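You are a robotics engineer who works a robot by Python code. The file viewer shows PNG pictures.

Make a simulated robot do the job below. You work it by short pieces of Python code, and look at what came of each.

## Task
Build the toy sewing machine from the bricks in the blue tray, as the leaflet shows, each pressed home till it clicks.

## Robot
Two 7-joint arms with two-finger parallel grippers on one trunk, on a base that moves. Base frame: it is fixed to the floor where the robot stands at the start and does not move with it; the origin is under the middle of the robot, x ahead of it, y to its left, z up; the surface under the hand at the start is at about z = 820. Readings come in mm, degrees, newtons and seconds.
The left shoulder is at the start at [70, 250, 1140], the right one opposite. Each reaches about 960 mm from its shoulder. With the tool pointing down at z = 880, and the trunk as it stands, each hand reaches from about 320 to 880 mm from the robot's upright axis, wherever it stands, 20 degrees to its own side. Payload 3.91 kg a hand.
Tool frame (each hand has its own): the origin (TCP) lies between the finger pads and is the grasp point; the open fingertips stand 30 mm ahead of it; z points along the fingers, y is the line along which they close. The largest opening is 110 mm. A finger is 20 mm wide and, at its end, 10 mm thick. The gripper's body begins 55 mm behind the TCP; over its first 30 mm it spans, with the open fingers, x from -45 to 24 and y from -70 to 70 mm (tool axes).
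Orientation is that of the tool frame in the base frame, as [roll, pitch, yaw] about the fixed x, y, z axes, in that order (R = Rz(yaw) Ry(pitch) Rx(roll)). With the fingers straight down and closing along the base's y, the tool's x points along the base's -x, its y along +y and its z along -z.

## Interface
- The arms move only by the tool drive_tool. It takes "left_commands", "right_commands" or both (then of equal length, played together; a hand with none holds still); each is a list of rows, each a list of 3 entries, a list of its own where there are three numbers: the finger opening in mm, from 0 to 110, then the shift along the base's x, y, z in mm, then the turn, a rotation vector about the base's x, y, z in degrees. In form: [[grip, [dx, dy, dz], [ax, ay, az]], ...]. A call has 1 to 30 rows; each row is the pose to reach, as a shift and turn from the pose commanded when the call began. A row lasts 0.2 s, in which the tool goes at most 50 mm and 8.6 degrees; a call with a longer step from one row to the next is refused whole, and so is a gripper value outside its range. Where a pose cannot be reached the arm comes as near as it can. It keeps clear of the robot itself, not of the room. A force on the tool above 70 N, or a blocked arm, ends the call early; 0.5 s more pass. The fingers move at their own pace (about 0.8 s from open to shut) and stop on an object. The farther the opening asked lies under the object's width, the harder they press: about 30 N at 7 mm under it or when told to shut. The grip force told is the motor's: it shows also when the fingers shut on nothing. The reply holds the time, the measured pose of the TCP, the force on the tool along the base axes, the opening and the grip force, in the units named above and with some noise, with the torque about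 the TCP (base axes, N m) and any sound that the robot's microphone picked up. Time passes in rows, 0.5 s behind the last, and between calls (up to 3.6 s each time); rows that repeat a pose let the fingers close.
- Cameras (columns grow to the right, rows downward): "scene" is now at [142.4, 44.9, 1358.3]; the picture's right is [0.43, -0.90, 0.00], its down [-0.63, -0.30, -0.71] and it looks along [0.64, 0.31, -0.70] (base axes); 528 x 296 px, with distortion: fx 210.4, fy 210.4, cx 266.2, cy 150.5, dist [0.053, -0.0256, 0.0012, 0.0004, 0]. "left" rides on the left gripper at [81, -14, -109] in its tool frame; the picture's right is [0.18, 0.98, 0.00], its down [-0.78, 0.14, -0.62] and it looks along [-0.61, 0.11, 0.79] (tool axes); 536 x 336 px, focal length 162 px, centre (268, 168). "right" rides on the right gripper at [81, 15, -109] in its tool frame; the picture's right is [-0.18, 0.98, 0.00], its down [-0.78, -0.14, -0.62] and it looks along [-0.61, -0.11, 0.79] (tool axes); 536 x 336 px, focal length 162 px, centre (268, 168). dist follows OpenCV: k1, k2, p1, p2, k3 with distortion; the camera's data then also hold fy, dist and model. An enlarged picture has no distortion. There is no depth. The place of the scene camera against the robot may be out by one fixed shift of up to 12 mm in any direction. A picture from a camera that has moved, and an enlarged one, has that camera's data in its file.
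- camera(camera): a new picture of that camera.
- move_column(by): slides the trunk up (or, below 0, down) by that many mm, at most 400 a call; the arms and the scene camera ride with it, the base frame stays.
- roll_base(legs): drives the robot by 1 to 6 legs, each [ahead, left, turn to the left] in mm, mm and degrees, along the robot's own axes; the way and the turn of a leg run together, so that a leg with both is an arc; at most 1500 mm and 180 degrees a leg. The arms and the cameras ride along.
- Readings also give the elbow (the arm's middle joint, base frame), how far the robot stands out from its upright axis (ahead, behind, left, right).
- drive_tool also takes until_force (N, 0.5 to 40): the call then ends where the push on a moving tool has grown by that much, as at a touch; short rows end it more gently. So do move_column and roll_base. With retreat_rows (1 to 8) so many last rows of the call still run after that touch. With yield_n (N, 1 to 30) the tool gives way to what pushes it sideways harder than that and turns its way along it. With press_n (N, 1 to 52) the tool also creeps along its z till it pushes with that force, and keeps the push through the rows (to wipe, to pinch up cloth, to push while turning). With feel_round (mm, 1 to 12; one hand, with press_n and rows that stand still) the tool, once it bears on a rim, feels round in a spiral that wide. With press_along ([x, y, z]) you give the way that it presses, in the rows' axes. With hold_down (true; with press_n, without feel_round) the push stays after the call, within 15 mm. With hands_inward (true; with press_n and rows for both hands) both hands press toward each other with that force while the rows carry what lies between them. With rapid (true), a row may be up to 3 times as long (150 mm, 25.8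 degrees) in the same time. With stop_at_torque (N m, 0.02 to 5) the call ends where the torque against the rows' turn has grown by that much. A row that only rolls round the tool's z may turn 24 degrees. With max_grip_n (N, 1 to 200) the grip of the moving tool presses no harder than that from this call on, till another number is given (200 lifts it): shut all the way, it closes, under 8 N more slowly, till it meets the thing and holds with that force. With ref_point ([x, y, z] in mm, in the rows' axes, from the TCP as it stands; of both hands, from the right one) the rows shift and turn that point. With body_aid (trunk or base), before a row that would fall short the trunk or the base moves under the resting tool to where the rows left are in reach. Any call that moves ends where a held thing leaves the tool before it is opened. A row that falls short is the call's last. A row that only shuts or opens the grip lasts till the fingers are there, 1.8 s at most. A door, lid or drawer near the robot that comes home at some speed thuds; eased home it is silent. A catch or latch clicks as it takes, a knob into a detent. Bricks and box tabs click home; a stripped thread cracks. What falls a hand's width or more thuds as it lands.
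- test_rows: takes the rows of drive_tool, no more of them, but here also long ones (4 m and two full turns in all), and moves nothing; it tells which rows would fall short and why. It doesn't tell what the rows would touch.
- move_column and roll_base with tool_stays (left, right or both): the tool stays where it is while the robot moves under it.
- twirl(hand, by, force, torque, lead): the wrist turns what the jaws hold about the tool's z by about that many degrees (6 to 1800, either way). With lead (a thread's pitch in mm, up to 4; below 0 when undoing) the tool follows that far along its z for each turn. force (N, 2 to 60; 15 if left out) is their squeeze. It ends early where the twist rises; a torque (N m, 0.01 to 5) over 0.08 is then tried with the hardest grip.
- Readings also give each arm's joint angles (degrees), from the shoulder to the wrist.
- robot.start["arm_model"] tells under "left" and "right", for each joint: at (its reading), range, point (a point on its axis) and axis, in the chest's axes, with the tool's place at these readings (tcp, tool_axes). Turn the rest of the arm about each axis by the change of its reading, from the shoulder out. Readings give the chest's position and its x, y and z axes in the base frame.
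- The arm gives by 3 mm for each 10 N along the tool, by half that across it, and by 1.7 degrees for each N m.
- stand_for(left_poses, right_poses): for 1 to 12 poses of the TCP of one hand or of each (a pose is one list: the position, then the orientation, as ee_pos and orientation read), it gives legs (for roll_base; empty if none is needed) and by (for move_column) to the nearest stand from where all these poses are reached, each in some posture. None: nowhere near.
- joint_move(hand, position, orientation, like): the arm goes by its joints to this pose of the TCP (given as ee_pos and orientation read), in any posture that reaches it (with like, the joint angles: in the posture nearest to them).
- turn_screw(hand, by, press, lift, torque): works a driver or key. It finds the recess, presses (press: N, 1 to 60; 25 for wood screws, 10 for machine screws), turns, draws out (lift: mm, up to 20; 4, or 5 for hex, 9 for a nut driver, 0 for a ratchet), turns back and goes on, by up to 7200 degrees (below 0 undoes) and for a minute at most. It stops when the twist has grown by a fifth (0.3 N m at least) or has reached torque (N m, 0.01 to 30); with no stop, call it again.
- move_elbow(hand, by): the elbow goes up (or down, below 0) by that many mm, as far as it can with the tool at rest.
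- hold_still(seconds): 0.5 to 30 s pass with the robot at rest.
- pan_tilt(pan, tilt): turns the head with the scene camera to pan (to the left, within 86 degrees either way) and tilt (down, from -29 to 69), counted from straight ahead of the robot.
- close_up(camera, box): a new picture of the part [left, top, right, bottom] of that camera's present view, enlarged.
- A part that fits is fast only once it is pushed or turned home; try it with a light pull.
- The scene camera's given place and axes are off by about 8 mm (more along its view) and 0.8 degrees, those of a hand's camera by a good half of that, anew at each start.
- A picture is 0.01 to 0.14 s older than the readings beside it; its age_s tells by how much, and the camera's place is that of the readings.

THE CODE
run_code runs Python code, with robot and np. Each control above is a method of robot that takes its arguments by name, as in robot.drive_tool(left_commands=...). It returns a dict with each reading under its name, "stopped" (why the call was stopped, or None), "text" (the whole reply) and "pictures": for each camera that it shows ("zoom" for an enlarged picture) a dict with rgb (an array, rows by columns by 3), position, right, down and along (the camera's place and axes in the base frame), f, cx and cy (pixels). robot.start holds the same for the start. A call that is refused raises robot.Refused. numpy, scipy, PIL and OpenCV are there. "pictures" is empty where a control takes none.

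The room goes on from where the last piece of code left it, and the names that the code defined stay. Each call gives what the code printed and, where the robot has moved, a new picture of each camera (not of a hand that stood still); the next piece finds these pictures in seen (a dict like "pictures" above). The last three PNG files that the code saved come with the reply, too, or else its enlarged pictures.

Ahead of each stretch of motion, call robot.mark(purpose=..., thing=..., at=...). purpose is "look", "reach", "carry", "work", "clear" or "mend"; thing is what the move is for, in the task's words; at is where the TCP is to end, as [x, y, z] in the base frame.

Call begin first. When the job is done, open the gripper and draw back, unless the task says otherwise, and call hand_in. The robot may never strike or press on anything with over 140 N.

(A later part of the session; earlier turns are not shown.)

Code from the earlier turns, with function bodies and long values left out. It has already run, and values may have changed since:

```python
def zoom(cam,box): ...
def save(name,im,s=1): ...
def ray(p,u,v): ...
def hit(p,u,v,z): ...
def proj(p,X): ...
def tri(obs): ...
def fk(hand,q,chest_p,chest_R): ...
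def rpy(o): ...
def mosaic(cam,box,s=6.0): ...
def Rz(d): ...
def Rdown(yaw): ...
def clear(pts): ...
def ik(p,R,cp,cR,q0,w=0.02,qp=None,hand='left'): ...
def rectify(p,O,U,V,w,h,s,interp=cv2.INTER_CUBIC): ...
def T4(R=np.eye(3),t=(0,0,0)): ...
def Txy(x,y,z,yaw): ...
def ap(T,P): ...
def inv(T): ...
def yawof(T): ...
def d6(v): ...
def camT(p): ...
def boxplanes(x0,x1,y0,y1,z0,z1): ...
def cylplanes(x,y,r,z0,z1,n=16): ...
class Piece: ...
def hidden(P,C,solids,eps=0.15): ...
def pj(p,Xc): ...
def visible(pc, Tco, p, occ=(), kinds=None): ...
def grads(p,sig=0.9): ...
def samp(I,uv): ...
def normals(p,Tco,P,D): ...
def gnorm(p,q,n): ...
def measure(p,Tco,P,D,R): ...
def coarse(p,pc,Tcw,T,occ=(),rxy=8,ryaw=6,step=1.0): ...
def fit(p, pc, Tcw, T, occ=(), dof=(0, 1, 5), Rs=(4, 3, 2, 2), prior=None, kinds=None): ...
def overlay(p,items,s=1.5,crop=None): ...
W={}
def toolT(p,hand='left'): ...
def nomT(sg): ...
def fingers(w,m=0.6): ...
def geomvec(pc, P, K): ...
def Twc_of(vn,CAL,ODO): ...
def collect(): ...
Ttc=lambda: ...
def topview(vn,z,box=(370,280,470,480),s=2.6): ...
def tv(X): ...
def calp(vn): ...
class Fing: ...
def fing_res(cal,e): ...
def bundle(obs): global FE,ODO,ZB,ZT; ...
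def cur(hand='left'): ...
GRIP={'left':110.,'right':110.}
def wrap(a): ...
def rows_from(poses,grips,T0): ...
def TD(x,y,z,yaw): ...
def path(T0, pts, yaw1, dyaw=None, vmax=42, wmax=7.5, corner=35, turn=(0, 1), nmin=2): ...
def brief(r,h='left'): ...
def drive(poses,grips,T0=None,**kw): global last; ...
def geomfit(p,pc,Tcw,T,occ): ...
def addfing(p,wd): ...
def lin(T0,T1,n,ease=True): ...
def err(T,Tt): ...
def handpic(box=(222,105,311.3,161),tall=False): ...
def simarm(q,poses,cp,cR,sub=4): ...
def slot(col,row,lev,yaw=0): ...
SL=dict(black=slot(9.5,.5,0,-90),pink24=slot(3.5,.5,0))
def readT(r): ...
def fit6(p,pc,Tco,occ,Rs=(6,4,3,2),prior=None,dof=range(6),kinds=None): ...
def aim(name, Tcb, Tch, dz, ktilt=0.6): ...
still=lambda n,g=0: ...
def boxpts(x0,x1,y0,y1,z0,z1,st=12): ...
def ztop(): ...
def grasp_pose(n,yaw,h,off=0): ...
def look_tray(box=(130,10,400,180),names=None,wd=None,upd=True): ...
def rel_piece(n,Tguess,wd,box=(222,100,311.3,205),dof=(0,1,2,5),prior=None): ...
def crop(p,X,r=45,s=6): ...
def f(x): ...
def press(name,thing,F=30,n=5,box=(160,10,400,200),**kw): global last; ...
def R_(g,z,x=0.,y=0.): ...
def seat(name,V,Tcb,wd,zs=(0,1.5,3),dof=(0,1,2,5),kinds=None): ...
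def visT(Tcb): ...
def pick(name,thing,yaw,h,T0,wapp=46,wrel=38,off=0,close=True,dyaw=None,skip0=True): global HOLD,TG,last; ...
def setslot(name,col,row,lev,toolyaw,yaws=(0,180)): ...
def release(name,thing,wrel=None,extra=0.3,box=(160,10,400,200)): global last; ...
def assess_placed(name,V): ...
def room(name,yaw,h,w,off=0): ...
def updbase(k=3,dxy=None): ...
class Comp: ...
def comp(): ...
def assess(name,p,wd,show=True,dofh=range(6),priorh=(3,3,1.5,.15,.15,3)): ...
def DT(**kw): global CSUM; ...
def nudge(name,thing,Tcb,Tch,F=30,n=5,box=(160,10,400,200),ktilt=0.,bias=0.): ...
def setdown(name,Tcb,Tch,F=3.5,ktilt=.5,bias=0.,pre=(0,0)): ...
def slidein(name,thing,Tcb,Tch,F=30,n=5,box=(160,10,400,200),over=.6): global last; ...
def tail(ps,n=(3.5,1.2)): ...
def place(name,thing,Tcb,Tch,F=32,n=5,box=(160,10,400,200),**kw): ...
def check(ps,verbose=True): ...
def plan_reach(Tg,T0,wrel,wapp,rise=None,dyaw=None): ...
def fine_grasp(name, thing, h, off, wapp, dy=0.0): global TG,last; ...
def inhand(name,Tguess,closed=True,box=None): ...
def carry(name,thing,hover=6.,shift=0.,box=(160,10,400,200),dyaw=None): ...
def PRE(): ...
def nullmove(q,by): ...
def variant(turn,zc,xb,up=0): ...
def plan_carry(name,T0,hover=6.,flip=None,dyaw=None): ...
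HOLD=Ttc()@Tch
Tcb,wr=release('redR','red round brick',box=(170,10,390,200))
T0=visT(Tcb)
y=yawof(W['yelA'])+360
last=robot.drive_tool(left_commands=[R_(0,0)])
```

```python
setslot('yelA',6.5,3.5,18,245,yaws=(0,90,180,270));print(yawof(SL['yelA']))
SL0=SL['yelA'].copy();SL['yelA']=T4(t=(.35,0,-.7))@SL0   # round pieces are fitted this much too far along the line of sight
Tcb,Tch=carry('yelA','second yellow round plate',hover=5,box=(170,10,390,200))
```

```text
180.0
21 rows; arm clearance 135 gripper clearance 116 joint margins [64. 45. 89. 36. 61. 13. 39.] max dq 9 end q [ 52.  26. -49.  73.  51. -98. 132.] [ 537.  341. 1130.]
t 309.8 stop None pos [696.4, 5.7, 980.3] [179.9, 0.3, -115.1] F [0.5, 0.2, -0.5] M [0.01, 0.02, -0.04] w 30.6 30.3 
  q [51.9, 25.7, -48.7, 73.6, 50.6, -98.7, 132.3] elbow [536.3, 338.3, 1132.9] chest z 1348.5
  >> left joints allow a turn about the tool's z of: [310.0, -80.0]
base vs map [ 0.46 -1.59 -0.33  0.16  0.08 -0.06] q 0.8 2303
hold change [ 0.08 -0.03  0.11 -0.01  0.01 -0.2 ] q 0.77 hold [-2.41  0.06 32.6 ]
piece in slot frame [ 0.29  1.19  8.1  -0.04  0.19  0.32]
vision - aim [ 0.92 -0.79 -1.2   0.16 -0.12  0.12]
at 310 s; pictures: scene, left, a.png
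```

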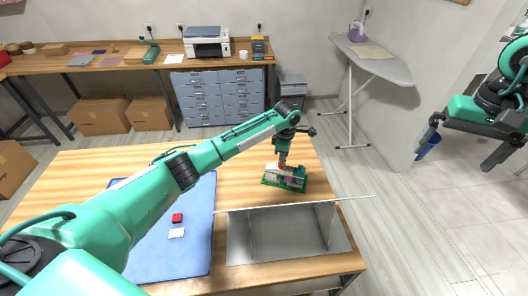

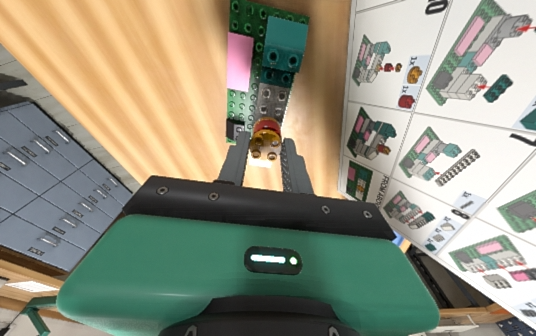

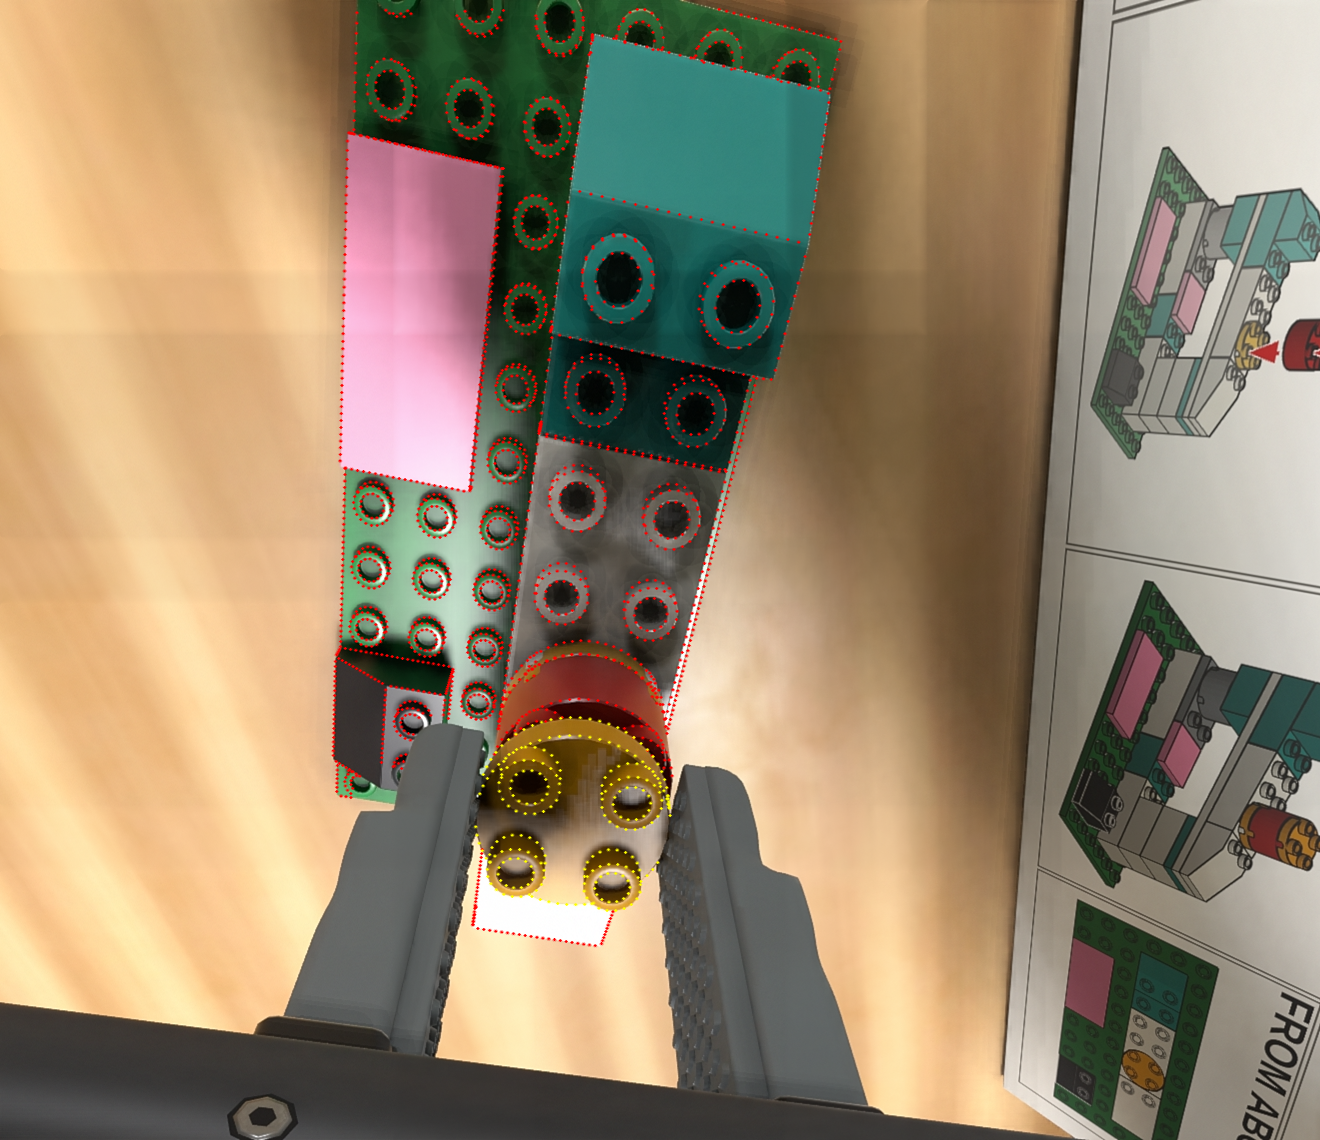

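```python
HOLD=Ttc()@Tch
Tcb,Tch=place('yelA','second yellow round plate',Tcb,Tch,F=28,ktilt=.3,pre=PRE(),box=(170,10,390,200))
```

```text
correction [-0.61  0.5  -1.3  -0.06  0.02 -0.32]
t 311.8 stop stopped in row 7 (left hand): the force on the tool changed by as much as was asked; the commanded pose now lies on the row's line, as far along as the tool got pos [695.3, 7.8, 974.9] [179.7, 0.4, -115.5] F [0.0, -0.3, 0.5] M [-0.03, 0.02, 0.04] w 30.6 29.1 
  q [51.4, 25.7, -48.7, 73.6, 50.4, -98.2, 131.8] elbow [533.4, 346.0, 1127.9] chest z 1348.4
  >> left joints allow a turn about the tool's z of: [310.0, -80.0]
  >> stopped in row 7 (left hand): the force on the tool changed by as much as was asked; the commanded pose now lies on the row's line, as far along as the tool got
base vs map [ 0.19 -0.15 -0.29  0.31  0.16 -0.2 ] q 0.81 2234
hold change [-0.05 -0.    0.08  0.01 -0.02 -0.  ] q 0.76 hold [-2.46  0.06 32.68]
piece in slot frame [-0.24 -0.26  2.51 -0.09  0.2   0.06]
t 313.2 stop None pos [695.0, 6.7, 972.0] [179.9, 0.3, -115.5] F [-2.5, 3.5, 28.5] M [0.14, 0.09, 0.02] w 30.6 29.7 
  q [51.2, 25.2, -48.6, 72.2, 49.9, -97.4, 131.1] elbow [531.9, 340.3, 1131.3] chest z 1348.3
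  >> left joints allow a turn about the tool's z of: [310.0, -80.0]
  >> heard: click
base vs map [-0.42 -1.35  0.32  0.28  0.29 -0.22] q 0.8 2204
hold change [-0.07  0.07 -0.11 -0.02  0.02  0.06] q 0.72 hold [-2.48  0.13 32.49]
piece in slot frame [-0.25 -0.19 -0.81  0.18  0.15  0.02]
at 313 s; pictures: scene, left, a.png
```

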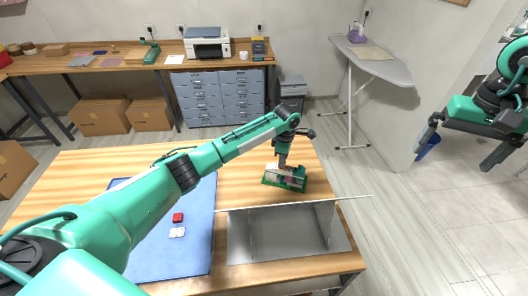

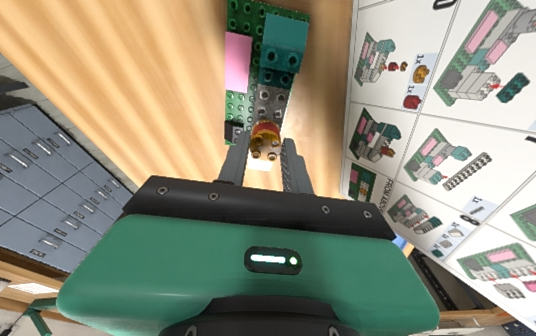

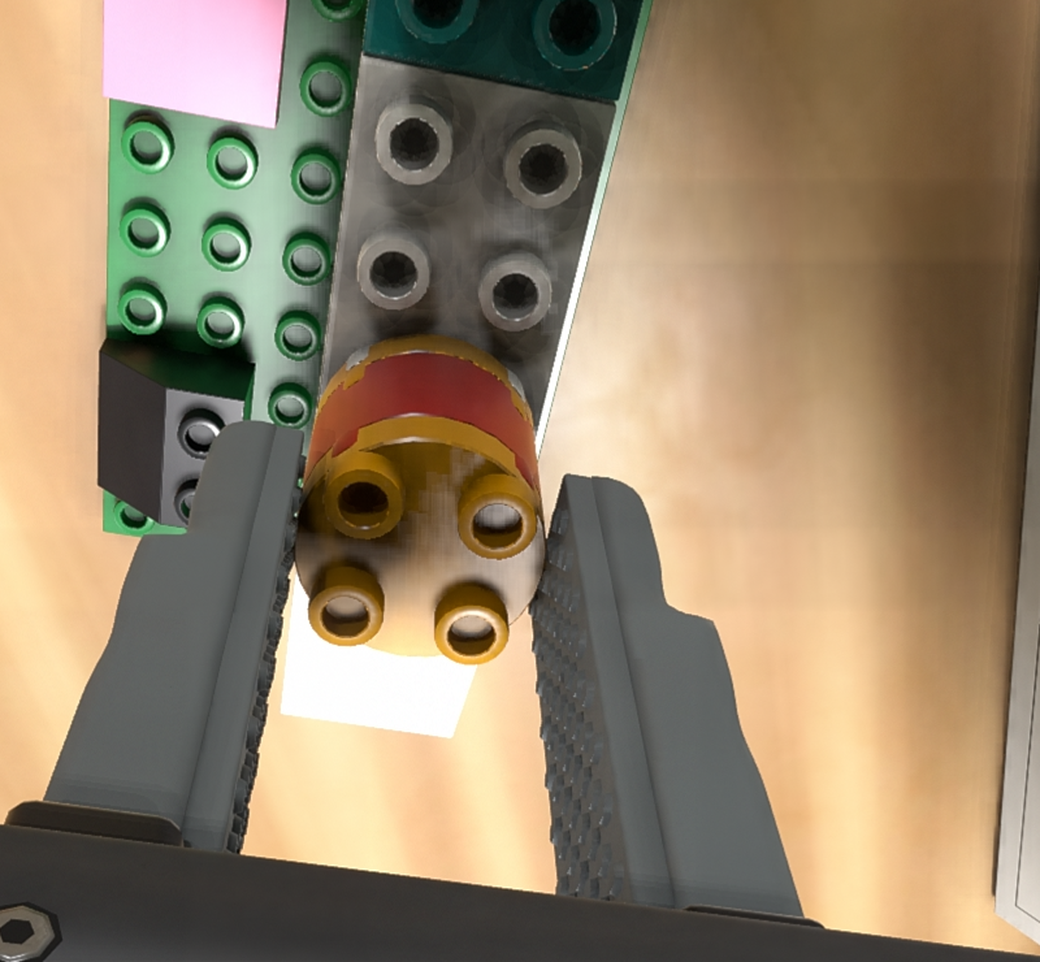

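```python
SL['yelA']=SL0
Tcb,wr=release('yelA','second yellow round plate',box=(170,10,390,200));updbase(3);T0=visT(Tcb)
p0=T0[:3,3];end=[p0[0]+15,p0[1]+130,p0[2]+95]
ps=path(T0,[[p0[0],p0[1],p0[2]+55],end],yawof(T0)-25,turn=(.3,1),corner=30)
gs=[wr+(80-wr)*np.clip((T[2,3]-p0[2]-10)/70,0,1) for T in ps]
if check(ps):
    robot.mark(purpose='clear',thing='toy sewing machine',at=[float(x) for x in end])
    r=drive(ps,gs,T0)
    V=mosaic('scene',[250,150,330,200]);save('a.png',V['rgb'],2.2)
    z=robot.close_up(camera='right',box=[355,45,475,120])['pictures']['zoom'];save('b.png',z['rgb'],2.)
```

```text
t 314.2 stop None pos [693.2, 7.1, 969.7] [179.7, 0.4, -115.6] F [0.3, -0.1, 0.7] M [0.0, -0.01, -0.01] w 38.3 0.0 
  q [51.0, 25.5, -48.5, 73.3, 49.9, -98.0, 131.6] elbow [536.5, 343.9, 1128.1] chest z 1348.1
  >> left joints allow a turn about the tool's z of: [310.0, -80.0]
base vs map [-1.3  -0.45 -1.    0.3   0.2  -0.26] q 0.78 2475
yelA on its seat [-0.42 -0.12 -0.96  0.    0.    0.03] q 0.8 255
base [702.72 -11.48 818.88] 64.43
7 rows; arm clearance 135 gripper clearance 133 joint margins [116.  49.  99.  53. 102.  10.  40.] max dq 7 end q [  50.   44.  -44.   91.   62. -105.  106.] [ 551.  463. 1171.]
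t 316.1 stop None pos [711.1, 138.4, 1065.8] [179.6, -0.1, -140.4] F [-0.5, 0.4, -0.7] M [0.0, -0.01, 0.0] w 79.3 0.0 
  q [50.7, 44.0, -43.6, 91.1, 62.2, -105.5, 106.7] elbow [549.7, 463.4, 1169.5] chest z 1346.6
  >> left joints allow a turn about the tool's z of: [280.0, -70.0]
at 316 s; pictures: scene, left, a.png, b.png
```

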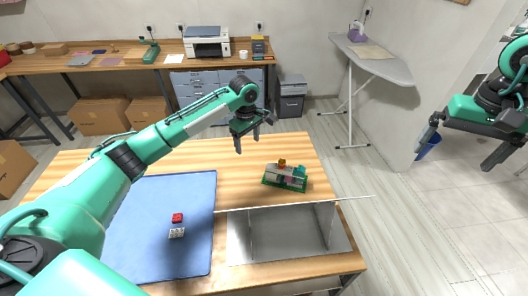

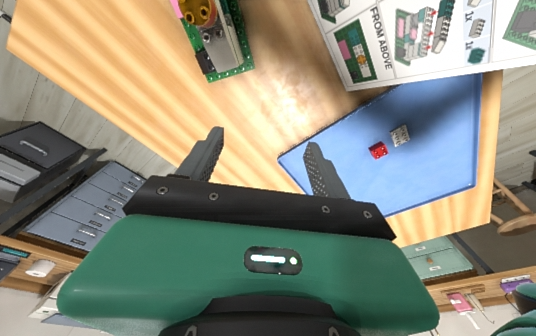

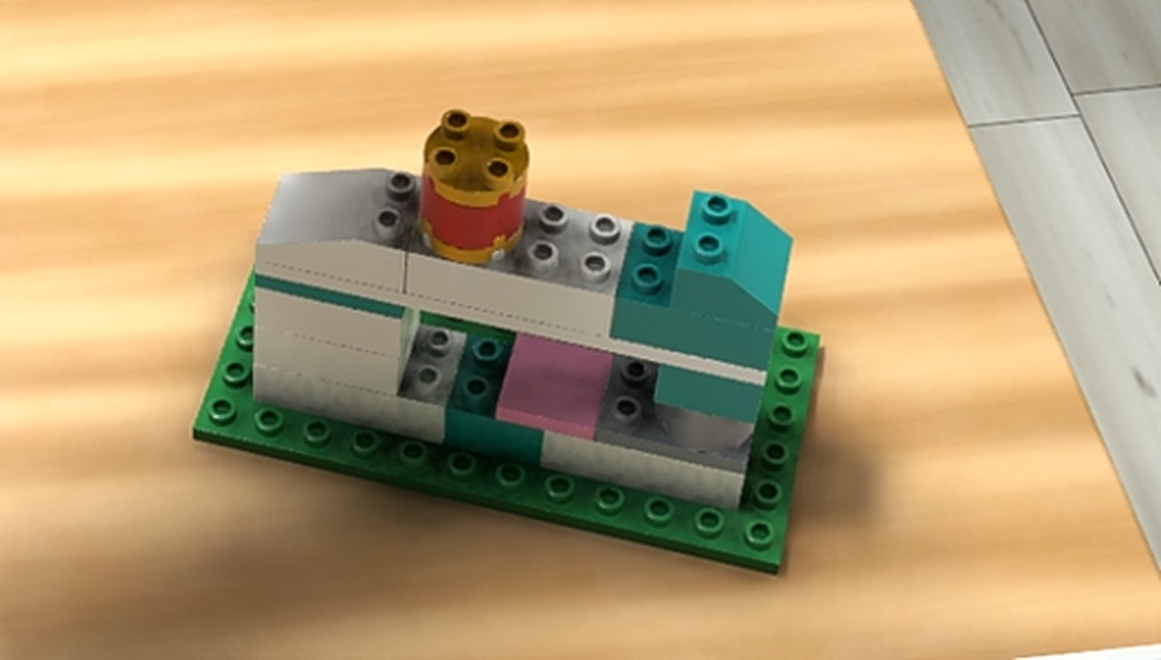

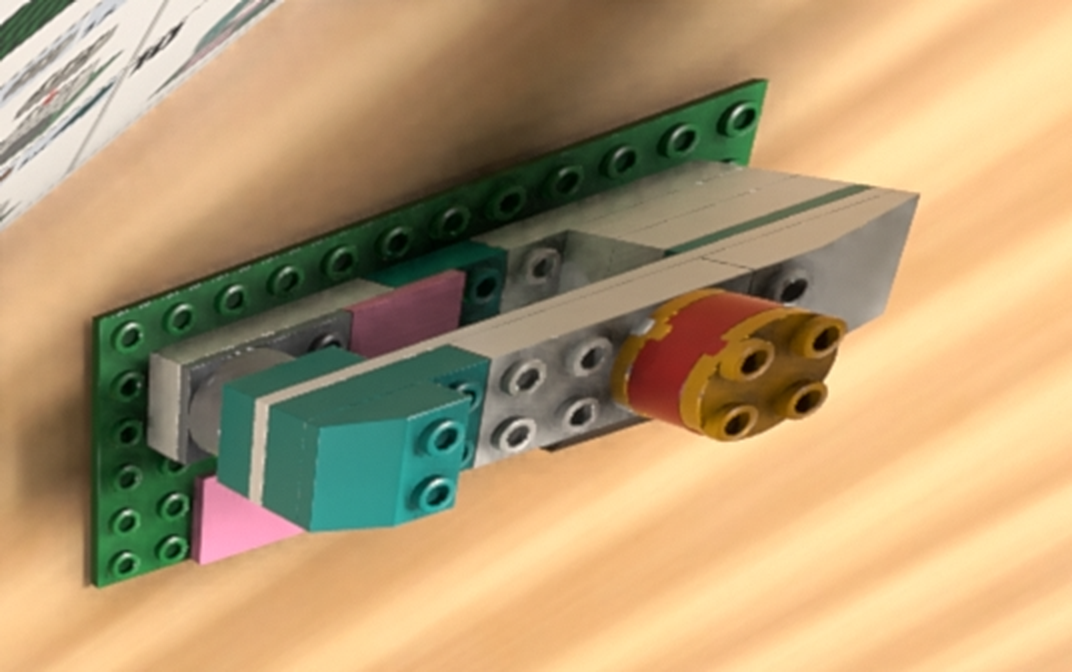

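Request:
hand_in()

```text
Handed in.
```

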